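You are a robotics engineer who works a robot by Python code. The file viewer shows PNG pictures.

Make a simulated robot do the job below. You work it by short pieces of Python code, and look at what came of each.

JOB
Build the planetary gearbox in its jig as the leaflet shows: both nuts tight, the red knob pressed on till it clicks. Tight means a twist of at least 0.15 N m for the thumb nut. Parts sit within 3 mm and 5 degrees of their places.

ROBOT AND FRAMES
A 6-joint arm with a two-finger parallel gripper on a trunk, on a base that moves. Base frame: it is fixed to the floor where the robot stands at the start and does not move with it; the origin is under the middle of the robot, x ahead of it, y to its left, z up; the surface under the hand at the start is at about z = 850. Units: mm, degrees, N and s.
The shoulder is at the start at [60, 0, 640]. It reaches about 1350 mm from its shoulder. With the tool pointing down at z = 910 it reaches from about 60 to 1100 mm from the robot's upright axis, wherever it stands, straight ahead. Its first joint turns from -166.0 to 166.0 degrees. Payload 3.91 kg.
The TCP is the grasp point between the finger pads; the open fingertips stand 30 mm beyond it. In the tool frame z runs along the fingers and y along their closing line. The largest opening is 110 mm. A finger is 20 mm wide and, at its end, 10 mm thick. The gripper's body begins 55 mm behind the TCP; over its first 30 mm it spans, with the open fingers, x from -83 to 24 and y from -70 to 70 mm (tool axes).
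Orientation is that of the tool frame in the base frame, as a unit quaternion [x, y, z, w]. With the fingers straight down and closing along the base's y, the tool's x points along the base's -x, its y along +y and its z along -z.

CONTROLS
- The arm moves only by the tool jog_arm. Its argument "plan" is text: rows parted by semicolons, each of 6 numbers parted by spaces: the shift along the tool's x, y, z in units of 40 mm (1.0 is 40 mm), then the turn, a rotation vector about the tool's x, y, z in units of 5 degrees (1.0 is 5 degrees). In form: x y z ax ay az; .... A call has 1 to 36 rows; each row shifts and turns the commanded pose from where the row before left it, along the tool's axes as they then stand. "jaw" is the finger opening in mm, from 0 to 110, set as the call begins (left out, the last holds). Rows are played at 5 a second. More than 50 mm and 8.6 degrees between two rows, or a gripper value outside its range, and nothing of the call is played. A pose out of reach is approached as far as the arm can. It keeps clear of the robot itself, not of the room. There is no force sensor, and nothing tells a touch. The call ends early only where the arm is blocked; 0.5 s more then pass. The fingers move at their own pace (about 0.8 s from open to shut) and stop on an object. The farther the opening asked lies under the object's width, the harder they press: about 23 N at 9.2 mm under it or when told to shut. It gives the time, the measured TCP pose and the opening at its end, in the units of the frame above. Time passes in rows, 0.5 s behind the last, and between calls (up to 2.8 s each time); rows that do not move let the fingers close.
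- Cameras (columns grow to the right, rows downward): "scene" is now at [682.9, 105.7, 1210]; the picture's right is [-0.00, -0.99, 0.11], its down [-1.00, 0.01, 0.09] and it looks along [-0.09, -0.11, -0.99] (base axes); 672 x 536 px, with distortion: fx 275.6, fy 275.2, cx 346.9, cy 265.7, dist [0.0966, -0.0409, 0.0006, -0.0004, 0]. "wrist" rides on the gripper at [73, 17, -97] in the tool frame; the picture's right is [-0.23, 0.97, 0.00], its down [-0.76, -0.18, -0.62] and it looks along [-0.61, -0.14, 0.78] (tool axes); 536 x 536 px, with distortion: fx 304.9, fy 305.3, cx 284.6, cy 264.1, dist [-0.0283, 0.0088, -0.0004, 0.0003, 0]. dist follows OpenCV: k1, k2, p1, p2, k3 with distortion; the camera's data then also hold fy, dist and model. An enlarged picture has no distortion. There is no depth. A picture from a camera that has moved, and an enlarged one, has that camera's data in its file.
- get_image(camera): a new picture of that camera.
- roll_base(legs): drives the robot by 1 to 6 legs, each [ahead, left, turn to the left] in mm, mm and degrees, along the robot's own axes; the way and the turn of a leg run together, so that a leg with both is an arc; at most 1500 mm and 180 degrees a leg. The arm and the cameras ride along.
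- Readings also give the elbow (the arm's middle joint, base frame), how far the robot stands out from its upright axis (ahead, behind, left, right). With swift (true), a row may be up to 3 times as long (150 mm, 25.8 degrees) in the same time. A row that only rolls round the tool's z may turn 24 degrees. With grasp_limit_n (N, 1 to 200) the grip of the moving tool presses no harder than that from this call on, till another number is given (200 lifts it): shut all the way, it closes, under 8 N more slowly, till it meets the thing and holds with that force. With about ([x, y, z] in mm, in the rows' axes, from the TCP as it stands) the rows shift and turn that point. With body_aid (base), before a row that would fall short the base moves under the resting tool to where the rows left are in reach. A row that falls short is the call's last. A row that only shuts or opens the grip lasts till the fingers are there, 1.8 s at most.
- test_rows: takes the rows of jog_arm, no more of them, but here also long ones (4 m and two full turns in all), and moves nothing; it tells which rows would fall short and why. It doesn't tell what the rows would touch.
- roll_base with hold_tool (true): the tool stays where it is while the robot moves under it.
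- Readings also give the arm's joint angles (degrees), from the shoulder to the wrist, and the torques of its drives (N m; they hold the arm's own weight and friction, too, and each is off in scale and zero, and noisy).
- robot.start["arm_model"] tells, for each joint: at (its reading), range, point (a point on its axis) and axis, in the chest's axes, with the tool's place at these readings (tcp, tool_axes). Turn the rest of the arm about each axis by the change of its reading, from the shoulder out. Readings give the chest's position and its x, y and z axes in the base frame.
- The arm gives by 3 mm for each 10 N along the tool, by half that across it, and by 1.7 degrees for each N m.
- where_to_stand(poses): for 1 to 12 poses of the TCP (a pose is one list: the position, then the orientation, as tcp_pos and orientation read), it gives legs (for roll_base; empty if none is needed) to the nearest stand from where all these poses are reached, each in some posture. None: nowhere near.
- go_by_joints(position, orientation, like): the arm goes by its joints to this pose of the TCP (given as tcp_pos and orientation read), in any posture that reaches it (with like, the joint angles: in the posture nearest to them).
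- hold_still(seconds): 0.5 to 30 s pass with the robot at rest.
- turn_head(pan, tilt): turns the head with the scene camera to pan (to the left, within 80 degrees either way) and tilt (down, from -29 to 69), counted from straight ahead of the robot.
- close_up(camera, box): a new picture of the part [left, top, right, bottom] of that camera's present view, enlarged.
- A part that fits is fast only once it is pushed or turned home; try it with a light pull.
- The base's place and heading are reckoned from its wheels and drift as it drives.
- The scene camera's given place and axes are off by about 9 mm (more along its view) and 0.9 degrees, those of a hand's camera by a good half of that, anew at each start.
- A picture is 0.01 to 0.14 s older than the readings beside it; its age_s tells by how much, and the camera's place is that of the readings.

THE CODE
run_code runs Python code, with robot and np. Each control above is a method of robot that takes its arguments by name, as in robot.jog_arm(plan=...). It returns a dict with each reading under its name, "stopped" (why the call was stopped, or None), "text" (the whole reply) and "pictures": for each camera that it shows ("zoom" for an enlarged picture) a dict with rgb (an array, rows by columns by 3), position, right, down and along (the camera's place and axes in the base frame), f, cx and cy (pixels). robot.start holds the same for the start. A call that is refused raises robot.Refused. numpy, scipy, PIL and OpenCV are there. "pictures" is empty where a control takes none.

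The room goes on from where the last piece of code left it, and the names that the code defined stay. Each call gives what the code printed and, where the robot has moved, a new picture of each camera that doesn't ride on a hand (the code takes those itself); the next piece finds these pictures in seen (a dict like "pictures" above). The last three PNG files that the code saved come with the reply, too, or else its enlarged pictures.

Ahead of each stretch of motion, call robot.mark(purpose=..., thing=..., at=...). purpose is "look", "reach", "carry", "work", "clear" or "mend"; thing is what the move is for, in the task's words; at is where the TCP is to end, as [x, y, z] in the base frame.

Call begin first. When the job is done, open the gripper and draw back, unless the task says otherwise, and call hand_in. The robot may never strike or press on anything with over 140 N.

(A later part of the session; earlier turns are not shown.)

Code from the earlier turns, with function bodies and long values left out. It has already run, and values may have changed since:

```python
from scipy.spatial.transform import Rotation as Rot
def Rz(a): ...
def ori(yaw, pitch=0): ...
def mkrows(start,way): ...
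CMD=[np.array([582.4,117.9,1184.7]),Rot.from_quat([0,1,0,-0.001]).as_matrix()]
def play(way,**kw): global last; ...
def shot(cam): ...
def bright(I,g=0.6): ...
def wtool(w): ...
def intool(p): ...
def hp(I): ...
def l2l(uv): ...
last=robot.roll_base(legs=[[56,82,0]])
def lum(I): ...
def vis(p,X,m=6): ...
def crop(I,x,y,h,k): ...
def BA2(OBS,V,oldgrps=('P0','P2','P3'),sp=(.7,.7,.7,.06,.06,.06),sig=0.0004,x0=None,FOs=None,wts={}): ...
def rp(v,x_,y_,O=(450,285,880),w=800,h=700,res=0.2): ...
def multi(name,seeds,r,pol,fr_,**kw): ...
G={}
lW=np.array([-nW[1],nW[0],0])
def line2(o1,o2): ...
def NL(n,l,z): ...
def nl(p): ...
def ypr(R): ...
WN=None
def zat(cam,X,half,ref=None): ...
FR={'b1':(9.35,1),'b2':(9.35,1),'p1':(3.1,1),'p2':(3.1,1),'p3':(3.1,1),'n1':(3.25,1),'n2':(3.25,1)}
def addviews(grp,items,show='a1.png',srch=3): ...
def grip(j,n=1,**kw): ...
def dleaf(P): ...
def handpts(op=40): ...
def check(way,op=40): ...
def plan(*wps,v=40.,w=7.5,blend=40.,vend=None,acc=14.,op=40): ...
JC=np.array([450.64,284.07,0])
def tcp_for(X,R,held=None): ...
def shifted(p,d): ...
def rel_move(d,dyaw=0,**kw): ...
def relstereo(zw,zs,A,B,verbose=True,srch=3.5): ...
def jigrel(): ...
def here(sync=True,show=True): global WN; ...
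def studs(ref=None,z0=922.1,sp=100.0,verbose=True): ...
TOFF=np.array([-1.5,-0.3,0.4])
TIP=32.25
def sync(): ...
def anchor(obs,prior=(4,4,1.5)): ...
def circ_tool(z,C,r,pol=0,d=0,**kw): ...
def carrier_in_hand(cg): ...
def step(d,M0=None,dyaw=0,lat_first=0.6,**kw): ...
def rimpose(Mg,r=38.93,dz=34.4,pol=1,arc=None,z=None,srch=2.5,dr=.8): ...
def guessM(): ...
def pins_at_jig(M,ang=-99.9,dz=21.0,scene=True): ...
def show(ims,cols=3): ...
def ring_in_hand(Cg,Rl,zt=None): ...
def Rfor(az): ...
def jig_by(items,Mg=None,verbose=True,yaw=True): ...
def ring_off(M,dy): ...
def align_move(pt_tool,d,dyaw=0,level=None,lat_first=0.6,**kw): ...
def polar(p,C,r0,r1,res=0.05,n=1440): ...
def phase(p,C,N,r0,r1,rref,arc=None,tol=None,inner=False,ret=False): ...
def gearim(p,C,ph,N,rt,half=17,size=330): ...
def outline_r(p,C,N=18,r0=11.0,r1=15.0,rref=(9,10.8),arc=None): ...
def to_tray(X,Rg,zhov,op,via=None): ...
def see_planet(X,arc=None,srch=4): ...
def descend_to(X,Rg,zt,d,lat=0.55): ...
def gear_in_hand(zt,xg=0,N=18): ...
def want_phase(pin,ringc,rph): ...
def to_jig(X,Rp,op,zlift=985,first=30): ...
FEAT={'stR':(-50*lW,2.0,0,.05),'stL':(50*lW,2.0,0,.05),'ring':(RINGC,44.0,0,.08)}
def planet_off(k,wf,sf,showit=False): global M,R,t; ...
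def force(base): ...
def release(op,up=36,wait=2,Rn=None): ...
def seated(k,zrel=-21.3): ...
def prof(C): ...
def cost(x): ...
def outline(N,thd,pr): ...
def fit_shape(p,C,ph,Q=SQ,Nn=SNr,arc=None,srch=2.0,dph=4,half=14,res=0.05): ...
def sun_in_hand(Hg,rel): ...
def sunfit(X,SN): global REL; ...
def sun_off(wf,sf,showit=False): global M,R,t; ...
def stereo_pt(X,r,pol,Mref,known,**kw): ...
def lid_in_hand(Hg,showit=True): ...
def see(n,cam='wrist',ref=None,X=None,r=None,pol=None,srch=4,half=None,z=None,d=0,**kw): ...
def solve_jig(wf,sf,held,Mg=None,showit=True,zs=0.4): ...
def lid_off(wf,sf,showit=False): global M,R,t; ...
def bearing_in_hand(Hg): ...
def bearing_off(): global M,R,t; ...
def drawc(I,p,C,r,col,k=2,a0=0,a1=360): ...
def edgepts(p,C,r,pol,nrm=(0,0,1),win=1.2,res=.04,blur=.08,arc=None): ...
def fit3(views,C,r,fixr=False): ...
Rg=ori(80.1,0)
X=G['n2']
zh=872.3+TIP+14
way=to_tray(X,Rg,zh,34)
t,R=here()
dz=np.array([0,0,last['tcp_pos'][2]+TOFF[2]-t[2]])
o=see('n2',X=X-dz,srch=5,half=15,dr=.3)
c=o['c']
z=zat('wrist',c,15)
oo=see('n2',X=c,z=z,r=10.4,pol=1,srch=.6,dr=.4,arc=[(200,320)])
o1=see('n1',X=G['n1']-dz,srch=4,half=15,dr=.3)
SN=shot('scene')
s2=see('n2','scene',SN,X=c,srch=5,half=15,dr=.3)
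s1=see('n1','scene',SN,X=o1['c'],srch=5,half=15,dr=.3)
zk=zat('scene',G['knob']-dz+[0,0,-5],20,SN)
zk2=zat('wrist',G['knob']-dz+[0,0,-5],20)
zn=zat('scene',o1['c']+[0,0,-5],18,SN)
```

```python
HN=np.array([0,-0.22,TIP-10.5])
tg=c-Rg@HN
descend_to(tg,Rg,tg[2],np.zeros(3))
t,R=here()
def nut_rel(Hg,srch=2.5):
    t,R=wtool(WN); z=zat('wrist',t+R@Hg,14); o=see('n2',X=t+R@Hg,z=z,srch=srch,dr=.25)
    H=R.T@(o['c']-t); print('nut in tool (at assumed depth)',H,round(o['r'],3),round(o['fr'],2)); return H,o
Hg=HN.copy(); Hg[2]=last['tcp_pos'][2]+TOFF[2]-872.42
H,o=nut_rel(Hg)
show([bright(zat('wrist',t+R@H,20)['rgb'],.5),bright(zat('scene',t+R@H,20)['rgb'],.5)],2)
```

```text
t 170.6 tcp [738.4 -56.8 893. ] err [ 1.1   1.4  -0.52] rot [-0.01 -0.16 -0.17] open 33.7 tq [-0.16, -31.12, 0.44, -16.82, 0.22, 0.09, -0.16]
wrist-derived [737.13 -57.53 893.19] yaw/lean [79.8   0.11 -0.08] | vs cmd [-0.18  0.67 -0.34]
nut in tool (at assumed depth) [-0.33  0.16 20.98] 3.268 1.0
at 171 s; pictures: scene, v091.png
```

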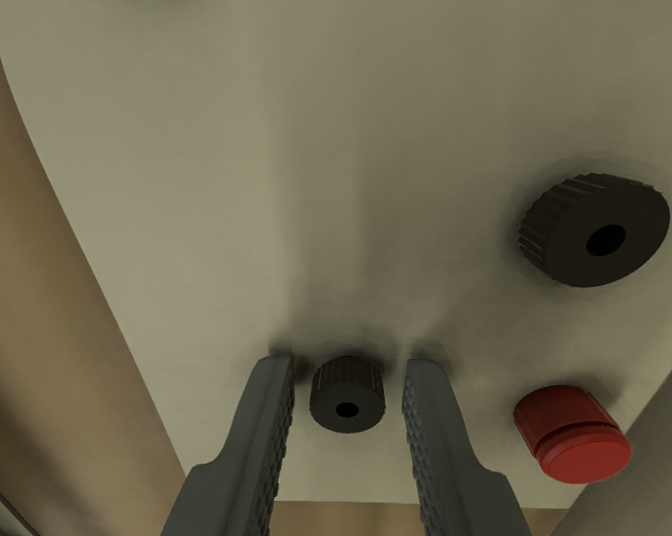

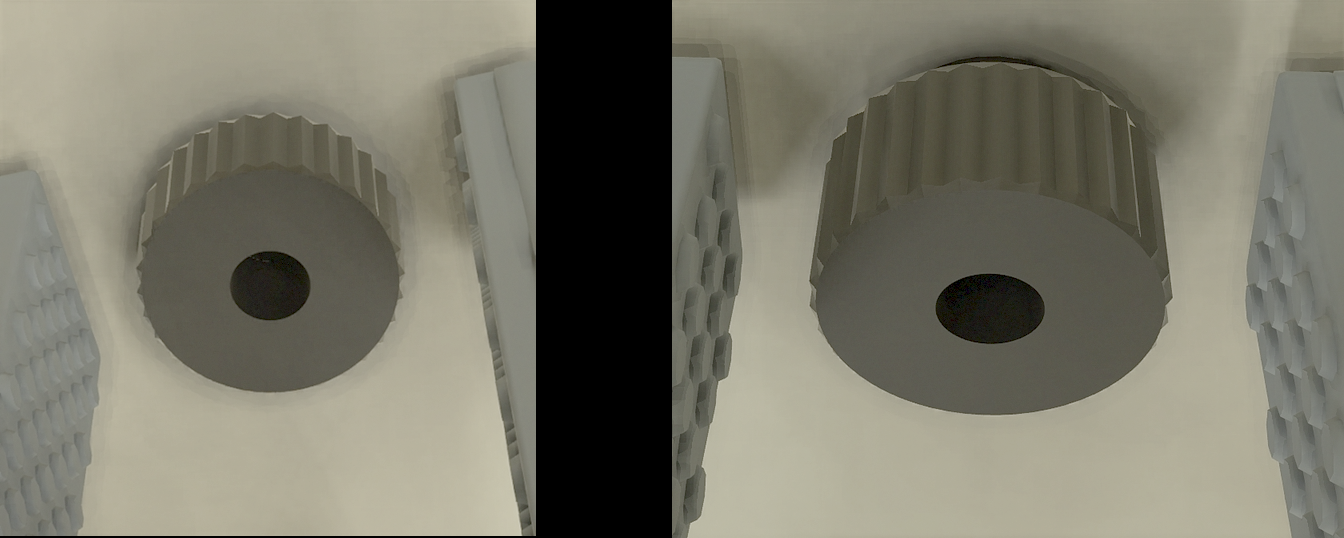

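```python
grip(0)
t,R=here()
H,o=nut_rel(Hg)
z=o['z']; oo=see('n2',X=o['c'],z=z,r=10.6,pol=1,srch=.4,dr=.3,arc=[(225,295)]); print('top face',oo['c']-o['c'],oo['r'],oo['fr'])
show([bright(zat('wrist',t+R@H,20)['rgb'],.5),bright(zat('scene',t+R@H,20)['rgb'],.5)],2)
```

```text
t 171.2 tcp [738.5 -56.8 893.7] err [1.37 0.73 0.51] rot [ 0.07 -0.05  0.14] open 20.8 tq [-0.99, -30.85, 0.49, -16.7, 0.15, 0.19, -0.11]
wrist-derived [737.14 -57.01 892.97] yaw/lean [79.8   0.07 -0.07] | vs cmd [ 0.02  0.52 -0.21]
nut in tool (at assumed depth) [-0.56 -0.17 20.98] 3.281 1.0
top face [-0.02 -0.06  0.  ] 10.458523597426295 0.9714285714285714
at 171 s; pictures: scene, v092.png
```

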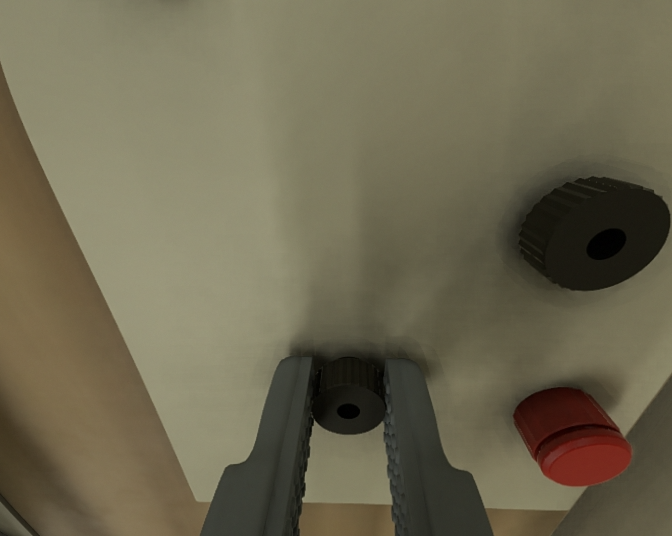

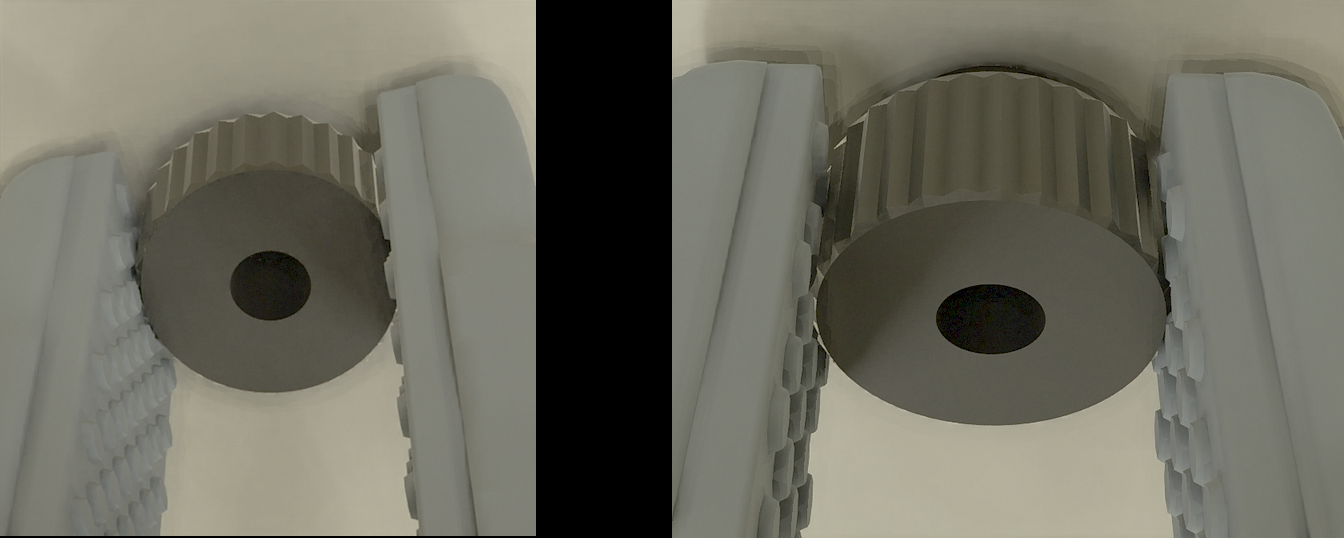

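```python
HELD=H.copy(); NB=HELD+[0,0,14.3]
Rp=ori(170.1,0); SL=JC+lW*50+[0,0,922.1]
X=tcp_for(SL+[0,0,10],Rp,NB)
way=to_jig(X,Rp,22,zlift=980)
r_=robot.test_rows(plan=mkrows(CMD,way[:36])); print(r_['text'][:200])
robot.mark(purpose='carry',thing='first thumb nut',at=list(X-[0,0,12]))
play(way); print(last['joint angles'],last['joints allow a turn about the tool\'s z of'])
t,R=here()
H,o=nut_rel(HELD)
M,yj,Hh=solve_jig(['stR','shaft','scrNL','scrNR'],['stL','stR','scrNL','scrNR'],(HELD,3.28,1))
print('stud - nut bottom',M+Rz(yj)@FEAT['stL'][0]-(t+R@(Hh+[0,0,14.3])))
Xs=M+FEAT['stL'][0]
show([WN['rgb'],bright(zat('wrist',Xs,22)['rgb']),bright(zat('scene',Xs,22)['rgb'])],3)
```

```text
28 rows {'leaf': (110.0, (18, 'body')), 'wall': (76.0, (1, 'body')), 'forearm': (13.1, 0), 'upperarm': (49.6, 0)}
every row is in reach
t 177.5 tcp [461.3 332.6 965.7] err [ 1.54 -0.46 -1.68] rot [0.   0.   0.26] open 20.8 tq [0.2, -8.8, 0.31, -17.21, 0.31, 0.16, -0.13]
[-36.0, -16.4, 0.0, 116.4, -0.1, 80.0, -134.3] [300.0, -30.0]
wrist-derived [460.11 331.83 965.54] yaw/lean [170.35  -0.06  -0.31] | vs cmd [ 0.36 -1.23 -1.84]
nut in tool (at assumed depth) [-0.53 -0.17 20.98] 3.286 1.0
jig [-0.81  1.16  0.87] sd [0.14 0.08 0.18] yaw 0.27 scene [1.34 2.36 0.64] dH [ 0.43  0.13 -0.74] maxres 2.5 ['wstR:0.75', 'wshaft:0.59', 'wscrNL:0.39', 'sstR:0.46', 'sscrNR:0.78']
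stud - nut bottom [-1.45  2.35 -8.59]
at 178 s; pictures: scene, v093.png, v094.png
```

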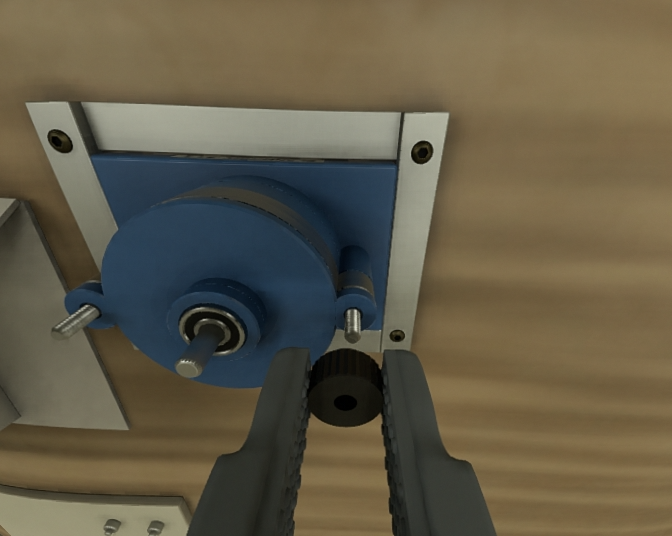

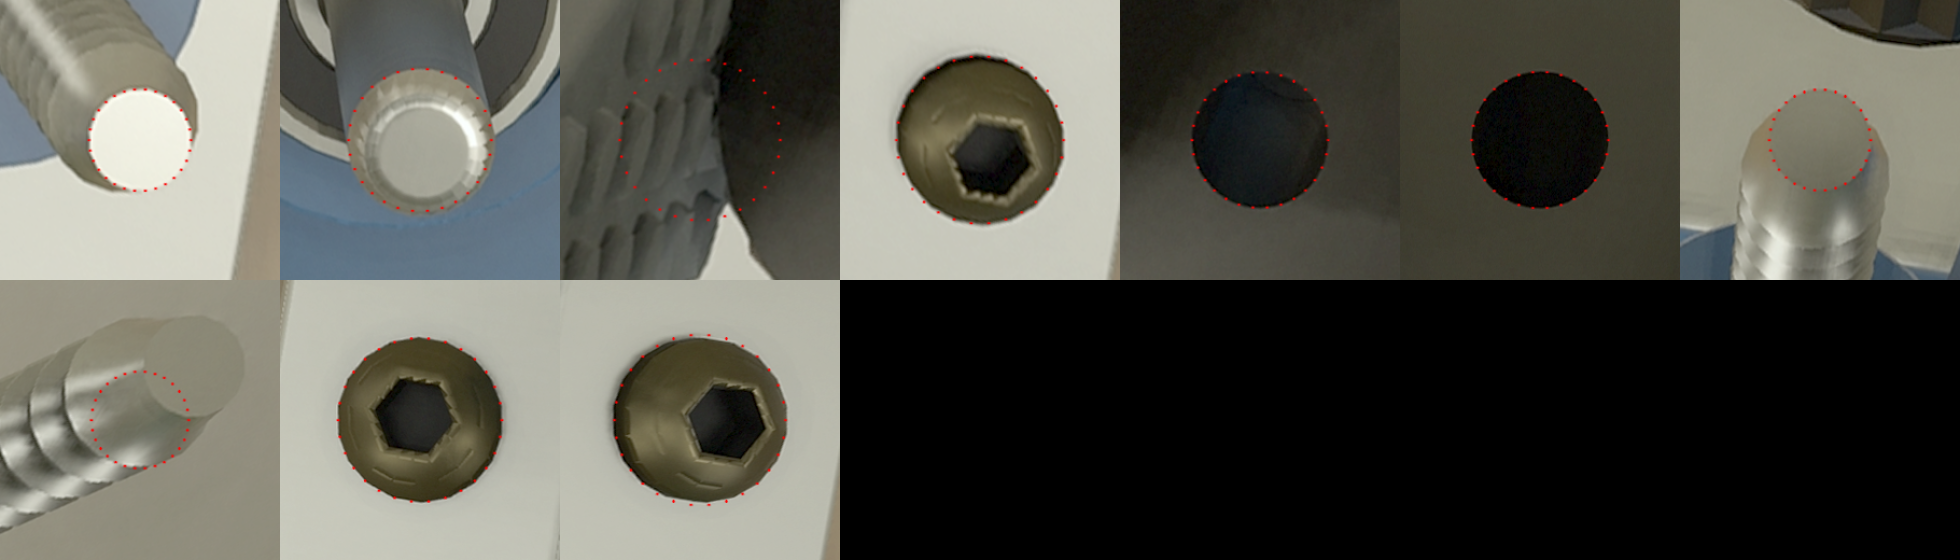

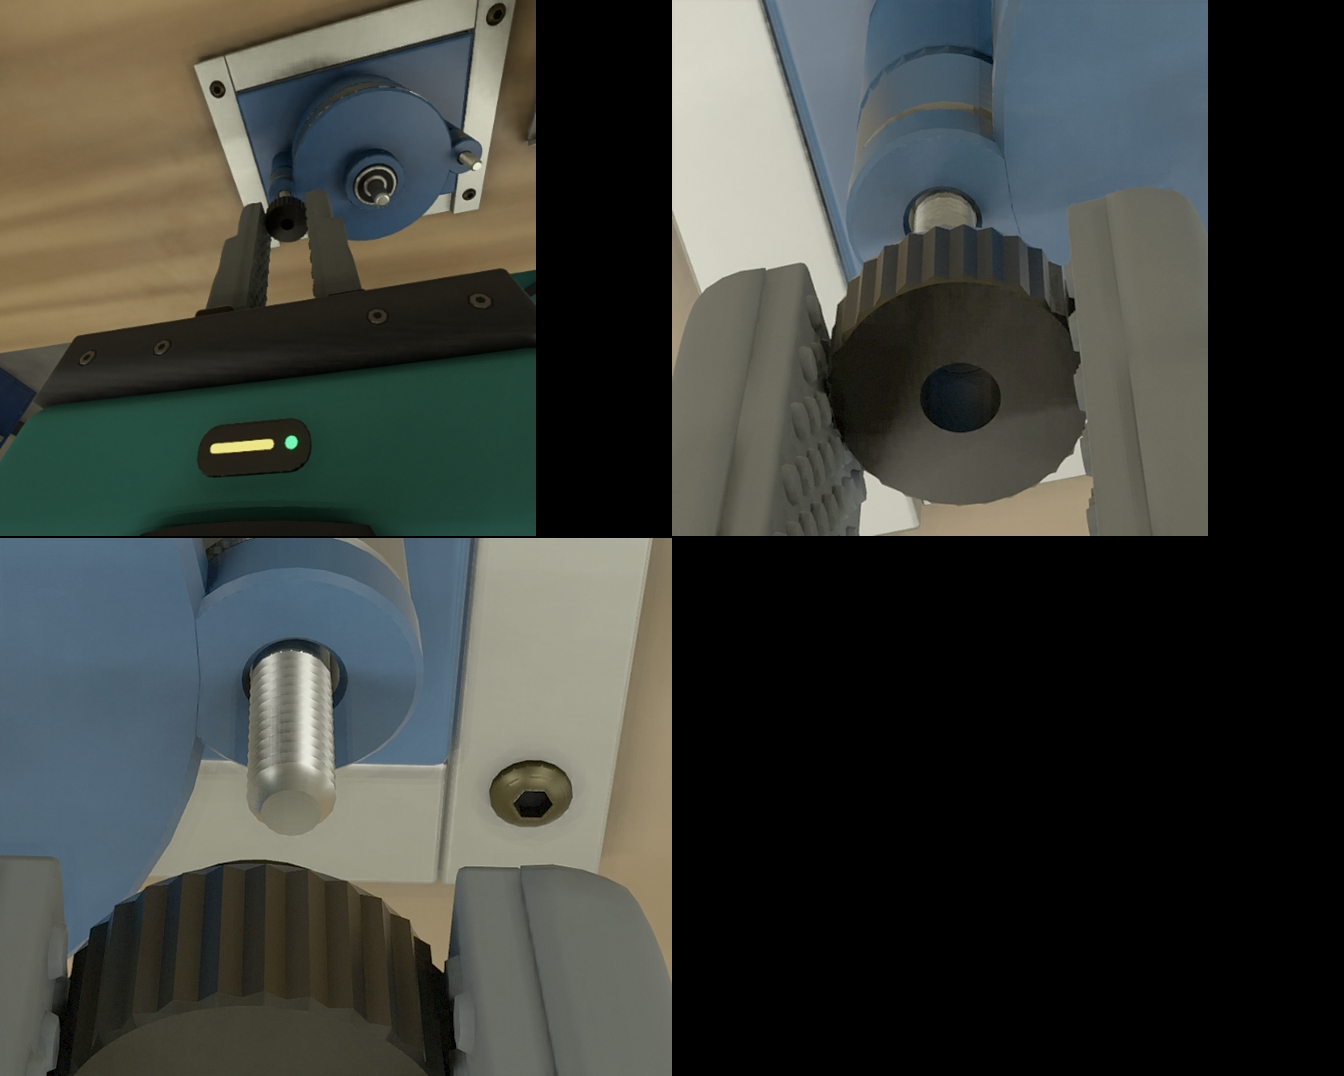

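```python
def nut_off(st,wf,sf,showit=True,Mg=None):
    global t,R,M,yj,Hh
    t,R=here(show=False)
    M,yj,Hh=solve_jig(wf,sf,(HELD,3.28,1),Mg=Mg,showit=showit,zs=0.5)
    off=M+Rz(yj)@FEAT[st][0]-(t+R@(Hh+[0,0,14.3])); print('stud - nut bottom',off,'held',Hh,'yaw/lean',ypr(R)); return off
off=nut_off('stL',['stR','scrFL','scrFR','scrNR'],['stL','stR','scrNL','scrNR','scrFL'],Mg=M)
```

```text
jig [-0.13 -0.12 -0.15] sd [0.12 0.09 0.2 ] yaw 0.26 scene [1.28 2.3  0.41] dH [ 0.32  0.14 -0.56] maxres 3.2 ['wstR:0.75', 'sscrNR:0.77', 'sscrFL:0.76']
stud - nut bottom [-1.45  2.23 -8.56] held [-0.24 -0.03 20.42] yaw/lean [170.35  -0.06  -0.31]
at 178 s; pictures: v095.png
```

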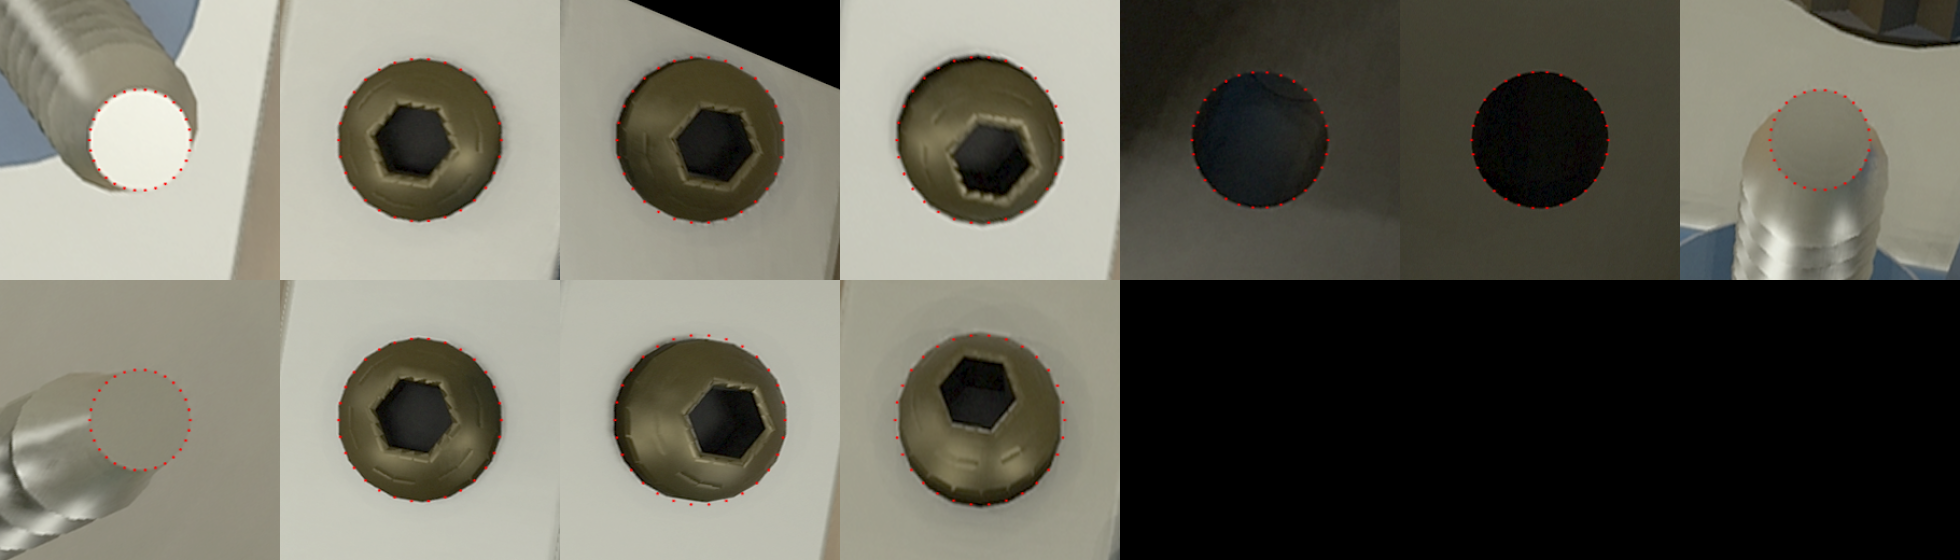

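```python
HELD=np.array([-.33,-.08,20.6]); NB=HELD+[0,0,14.3]
align_move(NB,[off[0],off[1],off[2]+1.8],lat_first=0.6,v=5)
base=list(last['joint torques'])
off=nut_off('stL',['stR','scrFL','scrFR','scrNR'],['stR','scrNL','scrNR','scrFL'],showit=False)
Xs=M+FEAT['stL'][0]
show([bright(zat('wrist',Xs,20)['rgb']),bright(zat('scene',Xs,20)['rgb'])],3)
```

```text
t 179.0 tcp [459.  334.8 959.5] err [0.34 0.74 0.73] rot [ 0.18 -0.28  0.13] open 20.8 tq [0.26, -9.93, 0.55, -17.08, 0.11, 0.26, -0.14]
jig [-1.24  0.87 -0.32] sd [0.14 0.1  0.21] yaw -0.02 scene [0.45 2.64 1.06] dH [-0.23 -0.09  0.39] maxres 1.9 ['wstR:0.73', 'wscrFR:0.79', 'sscrNR:0.73', 'sscrFL:0.66']
stud - nut bottom [ 0.9  -0.48 -2.82] held [-0.56 -0.17 20.99] yaw/lean [170.51   0.23  -0.16]
at 179 s; pictures: scene, v096.png
```

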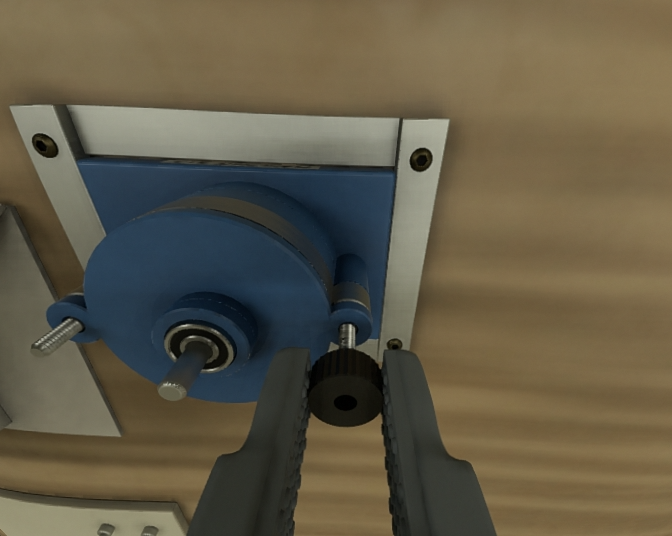

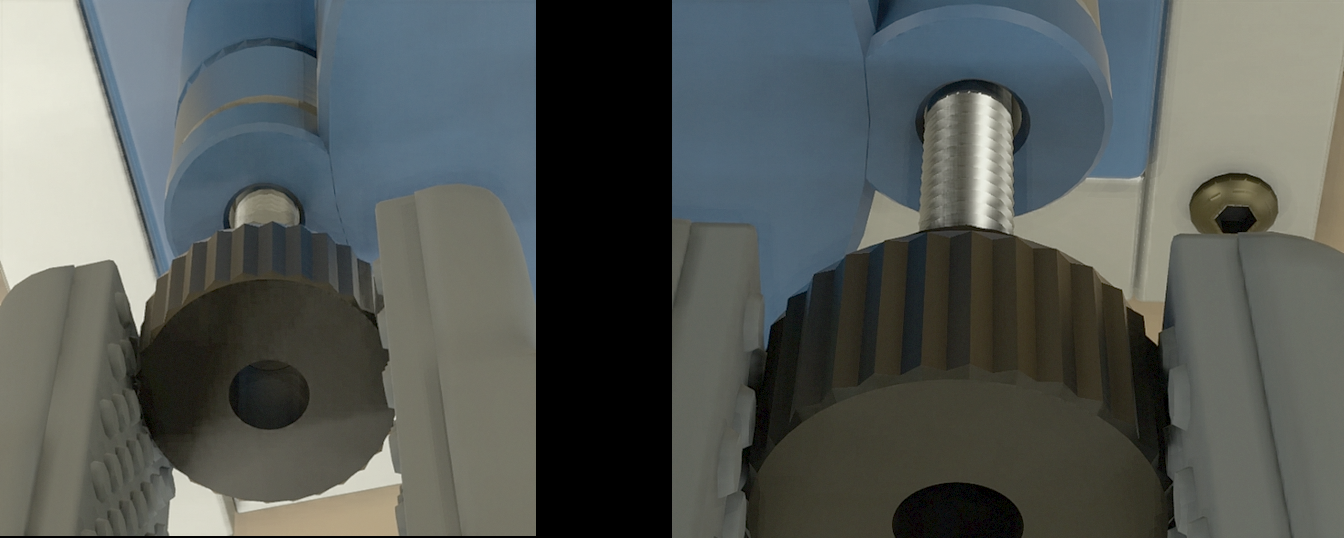

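```python
align_move(NB,[off[0]*.6,off[1]*.6,off[2]-3.2],lat_first=0.3,v=3,vend=2)
force(base)
WF=['stR','scrFL','scrFR','scrNR']; SF=['stR','scrNL','scrNR']
off=nut_off('stL',WF,SF,showit=False)
Xs=M+FEAT['stL'][0]
show([bright(zat('wrist',Xs,20)['rgb']),bright(zat('scene',Xs,20)['rgb'])],3)
```

```text
t 179.9 tcp [459.6 332.3 955.5] err [ 1.73 -1.21  0.86] rot [ 0.14  0.   -0.03] open 20.8 tq [0.78, -6.96, 0.3, -13.94, -0.04, 0.72, -0.1]
force rad/tan/up [1.2 0.8 5.6]
jig [-1.41 -0.64 -0.81] sd [0.17 0.13 0.27] yaw -0.05 scene [0.93 2.07 0.22] dH [ 0.58  0.09 -0.98] maxres 7.7 ['wstR:0.71', 'sstR:0.60', 'sscrNR:0.70']
stud - nut bottom [-0.59  0.73 -0.69] held [ 0.25  0.01 19.62] yaw/lean [170.52   0.2   -0.01]
at 180 s; pictures: scene, v097.png
```

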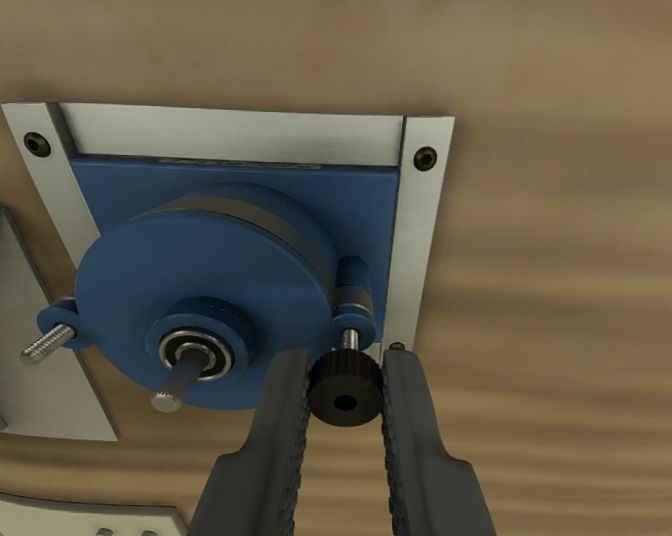

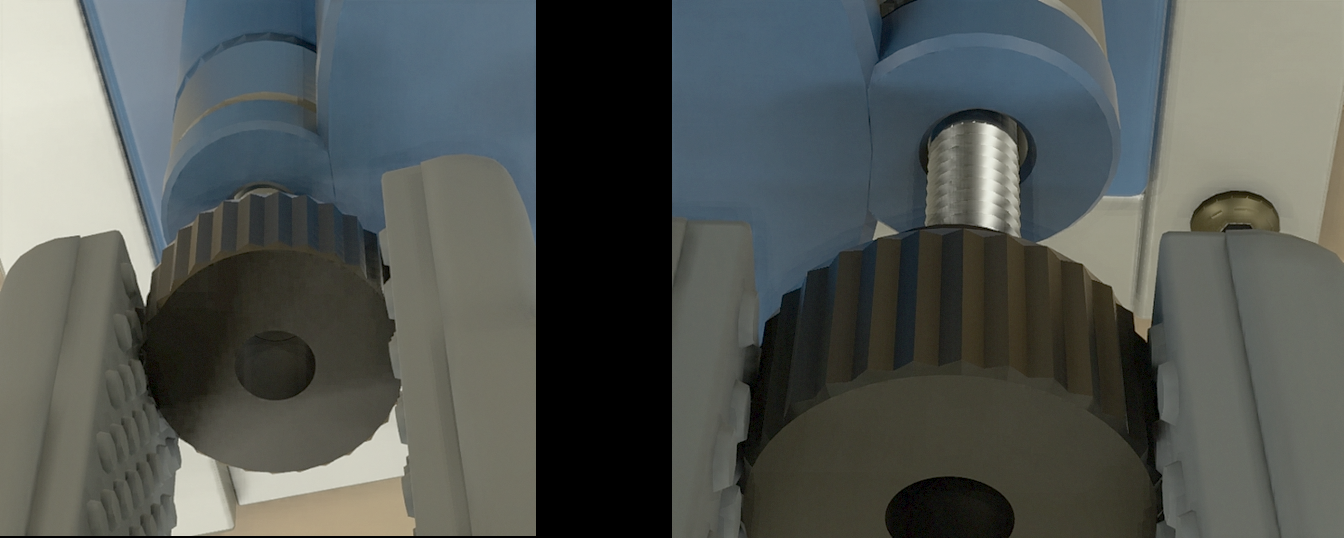

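```python
def nut_off2(st,wf,Hd=20.8,Mg=None,showit=False):
    global t,R,M,yj,Hh
    t,R=here(show=False)
    M,yj,_=solve_jig(wf,[],None,Mg=Mg,showit=showit)
    Hh,o=nut_rel(np.r_[HELD[:2],Hd])
    off=M+Rz(yj)@FEAT[st][0]-(t+R@(Hh+[0,0,14.3])); print('stud - nut bottom',off,'yaw/lean',ypr(R)); return off
off=nut_off2('stL',WF,showit=True)
off=nut_off('stL',WF,['stR','scrNL','scrNR'],Mg=M)
```

```text
jig [-1.22 -0.46 -0.44] sd [0.2  0.14 0.29] yaw 0.0 scene [0. 0. 0.] dH [0. 0. 0.] maxres 1.3 ['wstR:0.71']
nut in tool (at assumed depth) [-0.47 -0.13 20.8 ] 3.284 0.88
stud - nut bottom [0.23 0.67 0.86] yaw/lean [170.52   0.2   -0.01]
jig [-0.19 -0.19 -0.38] sd [0.17 0.13 0.27] yaw -0.05 scene [0.91 2.08 0.21] dH [ 0.57  0.09 -0.97] maxres 7.7 ['wstR:0.71', 'sstR:0.59', 'sscrNR:0.70']
stud - nut bottom [-0.58  0.72 -0.69] held [ 0.24  0.01 19.63] yaw/lean [170.52   0.2   -0.01]
at 180 s; pictures: v098.png, v099.png
```

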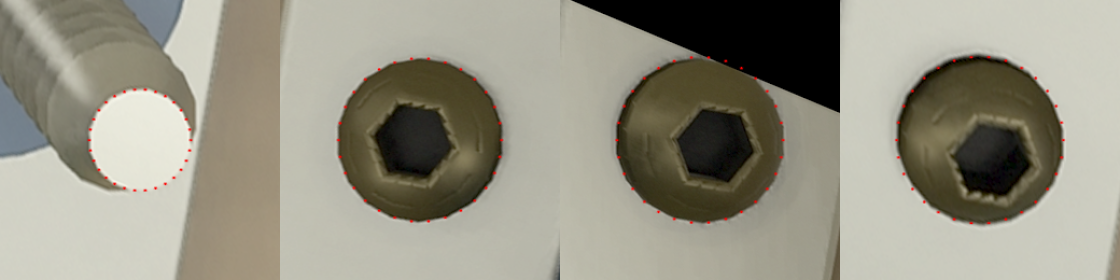

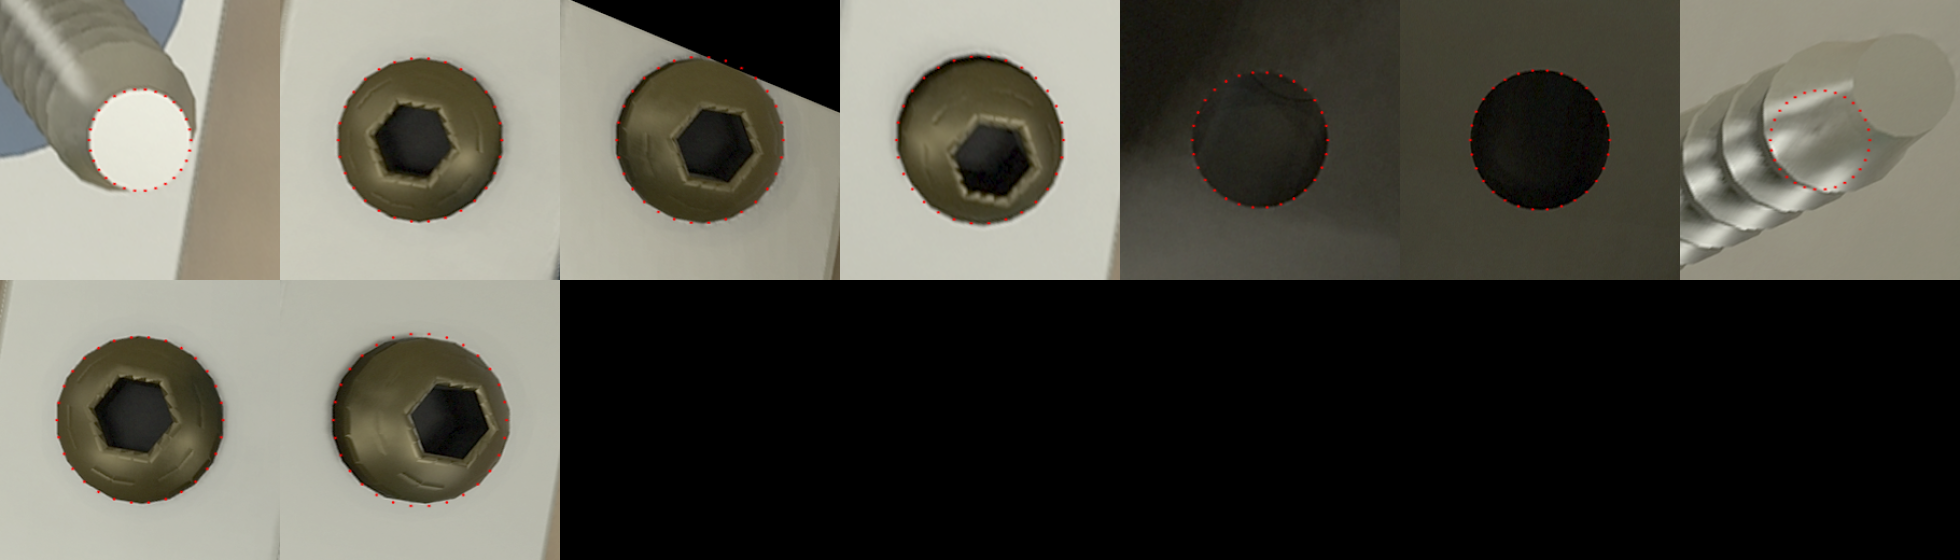

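```python
off=nut_off2('stL',WF)
align_move(NB,[0.1,0.6,-0.3],lat_first=0.5,v=2,vend=2)
force(base)
off=nut_off2('stL',WF)
Xs=M+FEAT['stL'][0]
show([bright(zat('wrist',Xs,20)['rgb']),bright(zat('scene',Xs,20)['rgb'])],3)
```

```text
jig [-1.22 -0.46 -0.44] sd [0.2  0.14 0.29] yaw 0.0 scene [0. 0. 0.] dH [0. 0. 0.] maxres 1.3 ['wstR:0.71']
nut in tool (at assumed depth) [-0.47 -0.13 20.8 ] 3.282 0.9
stud - nut bottom [0.23 0.67 0.86] yaw/lean [170.52   0.2   -0.01]
t 180.5 tcp [459.1 334.9 953. ] err [ 1.02  1.75 -0.87] rot [-0.11  0.1  -0.04] open 20.8 tq [-0.28, -8.61, 0.53, -17.72, 0.18, 0.18, -0.12]
force rad/tan/up [-1.1 -0.6  0. ]
jig [-1.87  0.9  -0.19] sd [0.2  0.15 0.3 ] yaw -0.07 scene [0. 0. 0.] dH [0. 0. 0.] maxres 2.2 []
nut in tool (at assumed depth) [-0.48 -0.12 20.8 ] 3.284 0.79
stud - nut bottom [ 0.17 -0.44  3.61] yaw/lean [170.46   0.17  -0.24]
at 180 s; pictures: scene, v100.png
```

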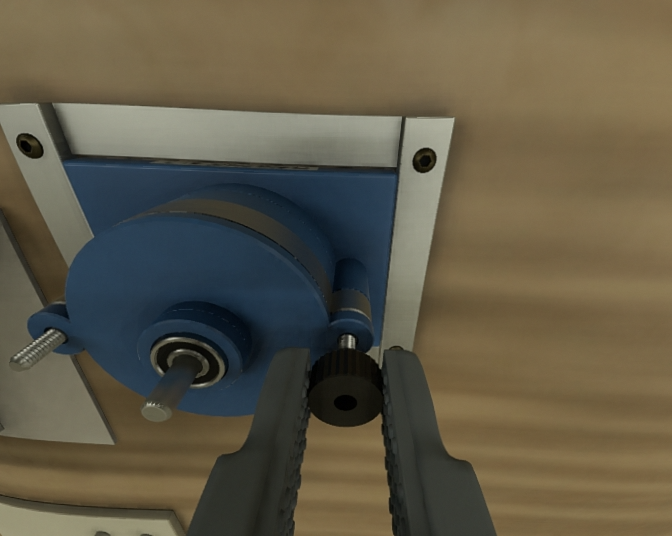

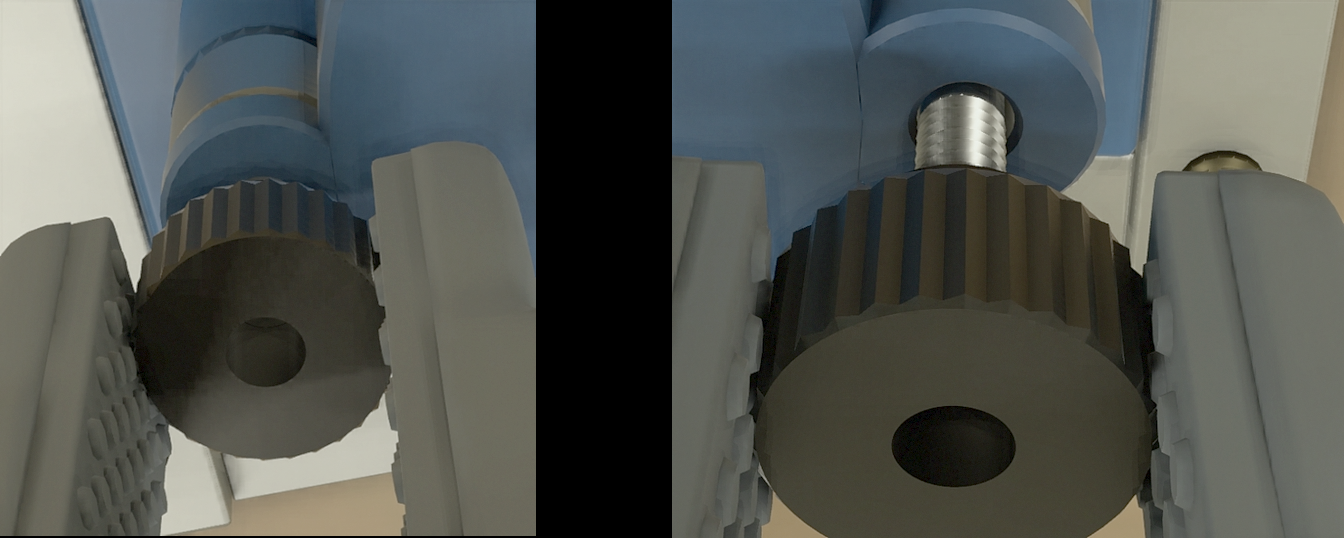

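```python
align_move(NB,[0.0,-0.1,-3.5],lat_first=0.5,v=2.5,vend=2)
force(base)
off=nut_off2('stL',WF)
Xs=M+FEAT['stL'][0]+[0,0,-4]
show([bright(zat('wrist',Xs,20)['rgb']),bright(zat('scene',Xs,20)['rgb'])],3)
```

```text
t 181.2 tcp [460.2 335.  950. ] err [1.84 0.37 0.41] rot [-0.01 -0.03  0.02] open 20.8 tq [-0.51, -8.58, 0.39, -16.78, 0.48, 0.06, -0.03]
force rad/tan/up [-1.1 -1.7  1.4]
jig [-0.65  0.74 -0.42] sd [0.2  0.15 0.28] yaw 0.01 scene [0. 0. 0.] dH [0. 0. 0.] maxres 1.6 ['wscrFR:0.77']
nut in tool (at assumed depth) [-0.47 -0.12 20.8 ] 3.287 0.81
stud - nut bottom [ 0.29 -0.74  6.38] yaw/lean [170.53   0.06  -0.14]
at 181 s; pictures: scene, v101.png
```

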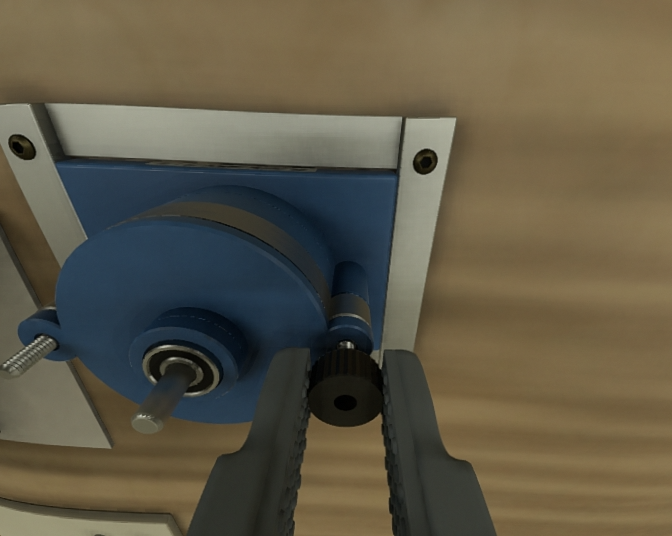

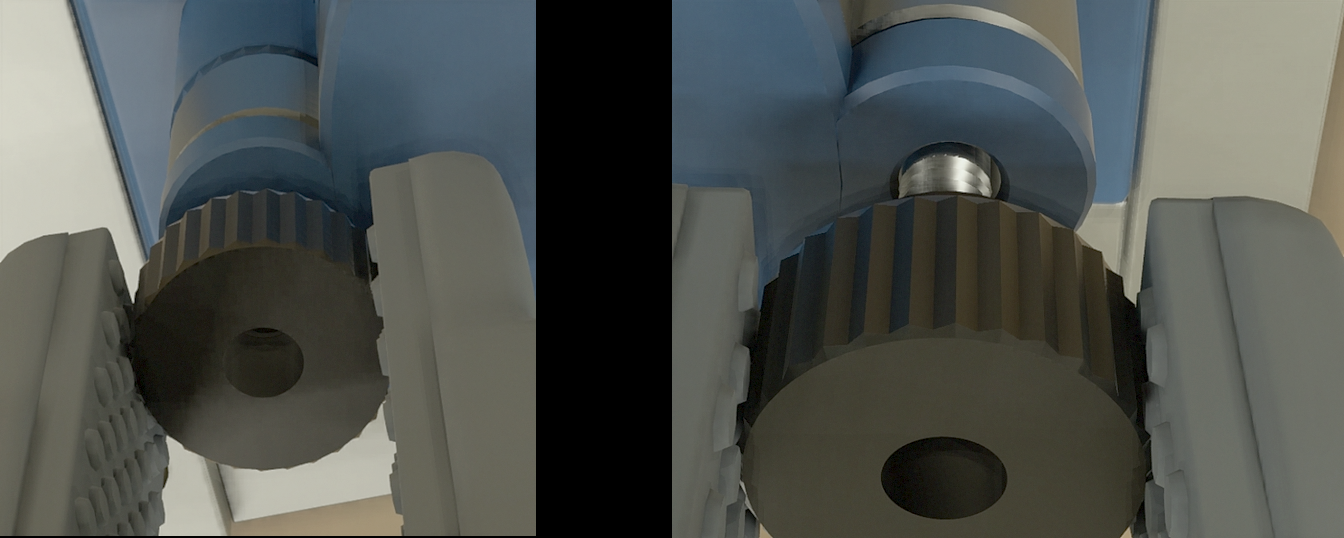

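```python
align_move(NB,[0.0,-0.2,-3.5],lat_first=0.5,v=2.5,vend=2)
force(base)
off=nut_off2('stL',WF)
Xs=M+FEAT['stL'][0]+[0,0,-4]
show([bright(zat('wrist',Xs,20)['rgb']),bright(zat('scene',Xs,20)['rgb'])],3)
```

```text
t 181.9 tcp [459.1 334.4 947.6] err [ 1.17 -0.91  1.82] rot [ 0.12 -0.17 -0.05] open 20.8 tq [-0.09, -7.92, 0.5, -15.18, -0.25, 0.81, -0.02]
force rad/tan/up [1.5 0.8 3.2]
jig [-1.88  0.44  0.28] sd [0.2  0.15 0.29] yaw -0.06 scene [0. 0. 0.] dH [0. 0. 0.] maxres 2.2 ['wscrFR:0.78']
nut in tool (at assumed depth) [-0.17 -0.08 20.8 ] 3.269 0.66
stud - nut bottom [-0.16 -0.33  9.48] yaw/lean [170.5    0.19  -0.19]
at 182 s; pictures: scene, v102.png
```

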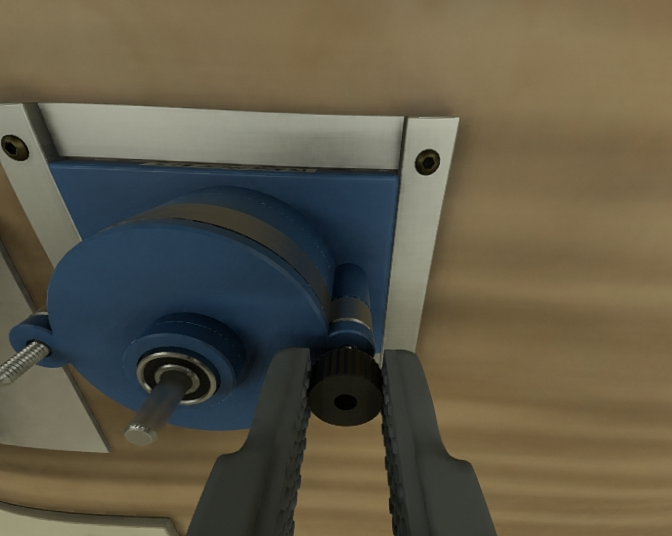

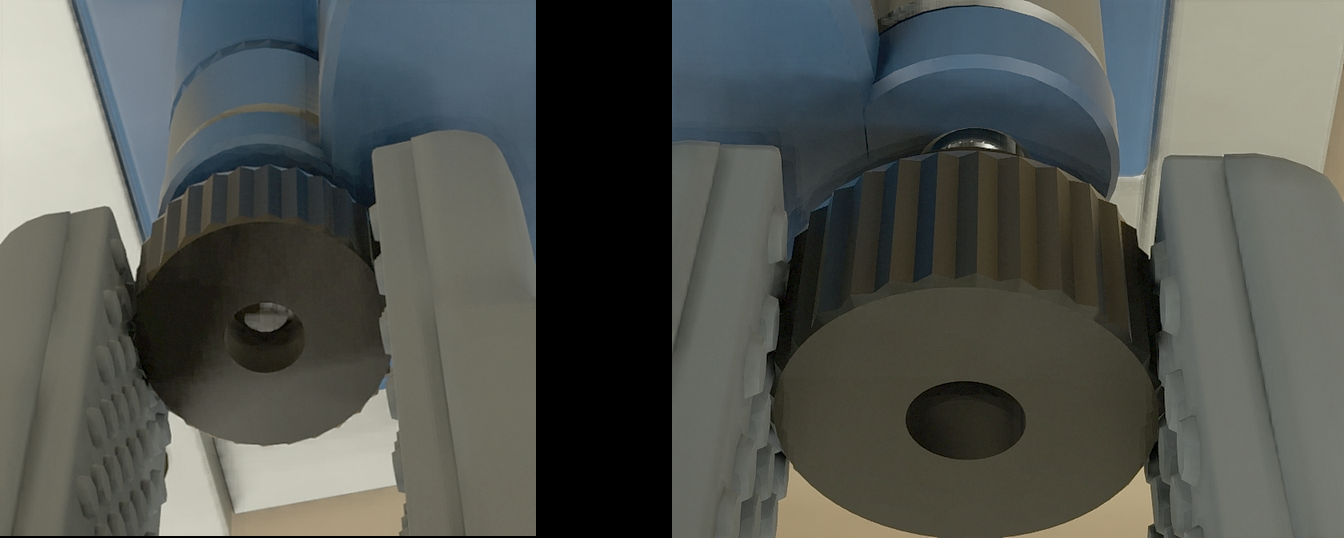

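```python
def roll(deg,dz=0,pre=0,step=23.9,post=0,**kw):
    """clockwise from above for deg>0; dz: downward feed in the first row"""
    p_,R_=CMD[0].copy(),CMD[1].copy(); way=[(p_,R_)]*pre
    if dz: p_=p_+R_[:,2]*dz; way=way+[(p_,R_)]
    n=int(np.ceil(abs(deg)/step+0.6)); w=np.ones(n); w[0]=w[-1]=0.7
    if n<3: w[:]=1
    a=np.cumsum(w)/w.sum()*deg
    way=way+[(p_,R_@Rot.from_rotvec([0,0,np.radians(x)]).as_matrix()) for x in a]
    way+=[way[-1]]*post
    return play(way,**kw)
robot.mark(purpose='work',thing='screw the first thumb nut down',at=[459.2,333.4,944])
roll(290,dz=1.0)
print(last['joint angles'],last["joints allow a turn about the tool's z of"]); force(base)
t,R=here()
Xs=t+R@HELD
show([WN['rgb'],bright(zat('wrist',Xs,20)['rgb']),bright(zat('scene',Xs+[0,0,-8],20)['rgb'])],3)
```

```text
t 185.4 tcp [459.6 333.5 947.1] err [ 2.13 -0.17  0.5 ] rot [ 0.25  0.09 -0.08] open 20.8 tq [-0.6, -7.7, -0.11, -15.26, 0.01, 0.51, -0.21]
[-36.2, -16.3, 0.0, 118.4, -0.1, 77.7, 155.9] [10.0, -320.0]
force rad/tan/up [ 0.4 -0.4  3.6]
wrist-derived [458.06 333.87 946.91] yaw/lean [-119.69    0.26    0.08] | vs cmd [0.59 0.2  0.31]
at 185 s; pictures: scene, v103.png
```

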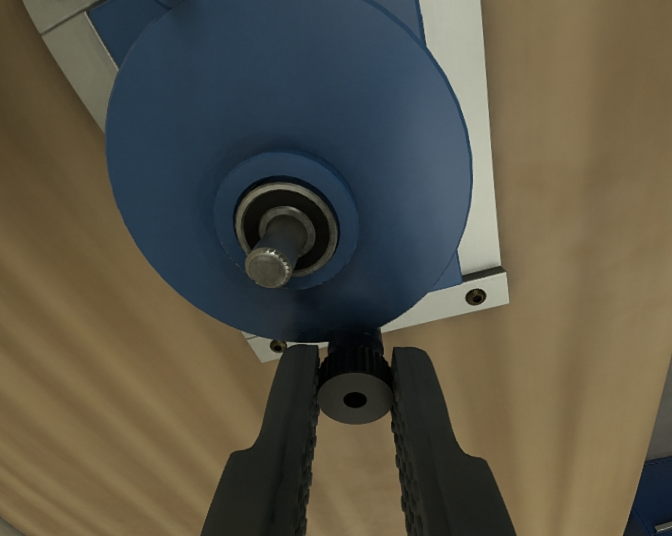

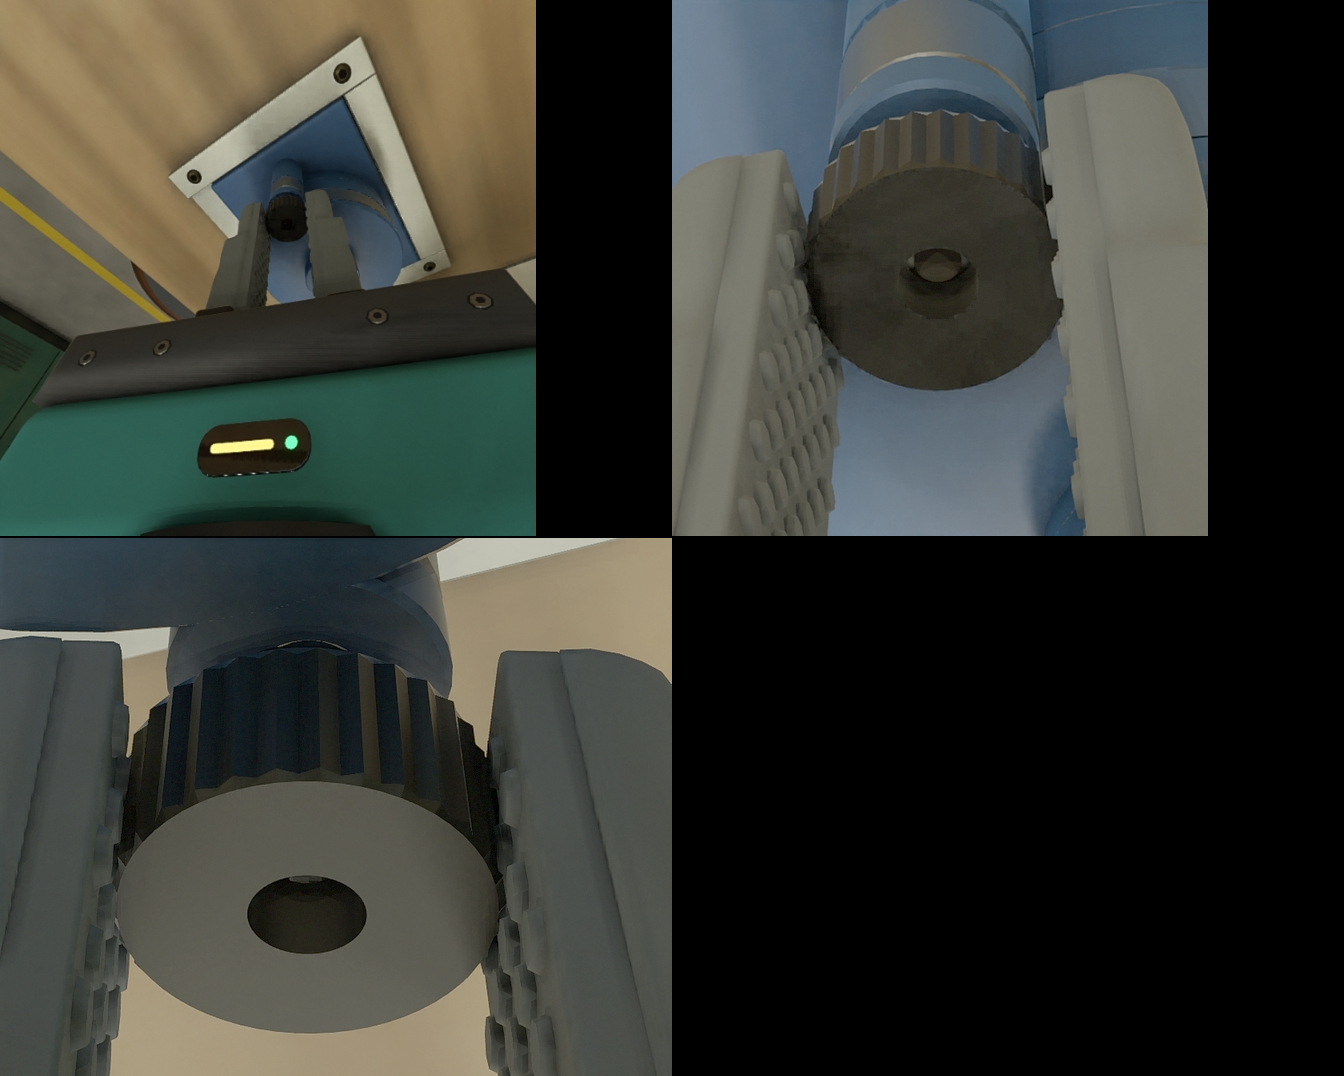

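```python
def tip_depth(dg,Hg=None,showit=True):
    """nut top in the tool frame (wrist ray, assumed depth) and the stud tip's depth below it"""
    t,R=wtool(WN); Hg=HELD if Hg is None else Hg; z=zat('wrist',t+R@Hg,13)
    c,rr,fr,im,_=circ_tool(z,Hg,10.44,0,srch=1.2,dr=0,arc=[(-50,50)],res=.05,blur=.08)
    c2,r2,f2,im2,_=circ_tool(z,c,3.28,0,srch=.5,dr=0,res=.04,blur=.08)
    O=np.array(intool(z)['position']); 
    C=c+[0,0,dg]; c3,r3,f3,im3,P=circ_tool(z,C,2.0,0,srch=.8,dr=0,res=.03,blur=.05,arc=[(-75,55)] if dg>1.5 else None,win=.3)
    u=(c3-O); d=(c[:2]-c3[:2])@u[:2]/(u[:2]@u[:2])*u[2]+dg
    print('nut',c,round(fr,2),'hole',c2-c,round(f2,2),'tip depth',round(d,2),round(f3,2))
    return d,c,[im,im2,im3,bright(z['rgb'],.5)]
d,c_,ims=tip_depth(4.0); show(ims,4)
```

```text
nut [-0.16 -0.09 20.6 ] 0.98 hole [0.02 0.01 0.  ] 0.76 tip depth 3.63 1.0
at 185 s; pictures: v104.png
```

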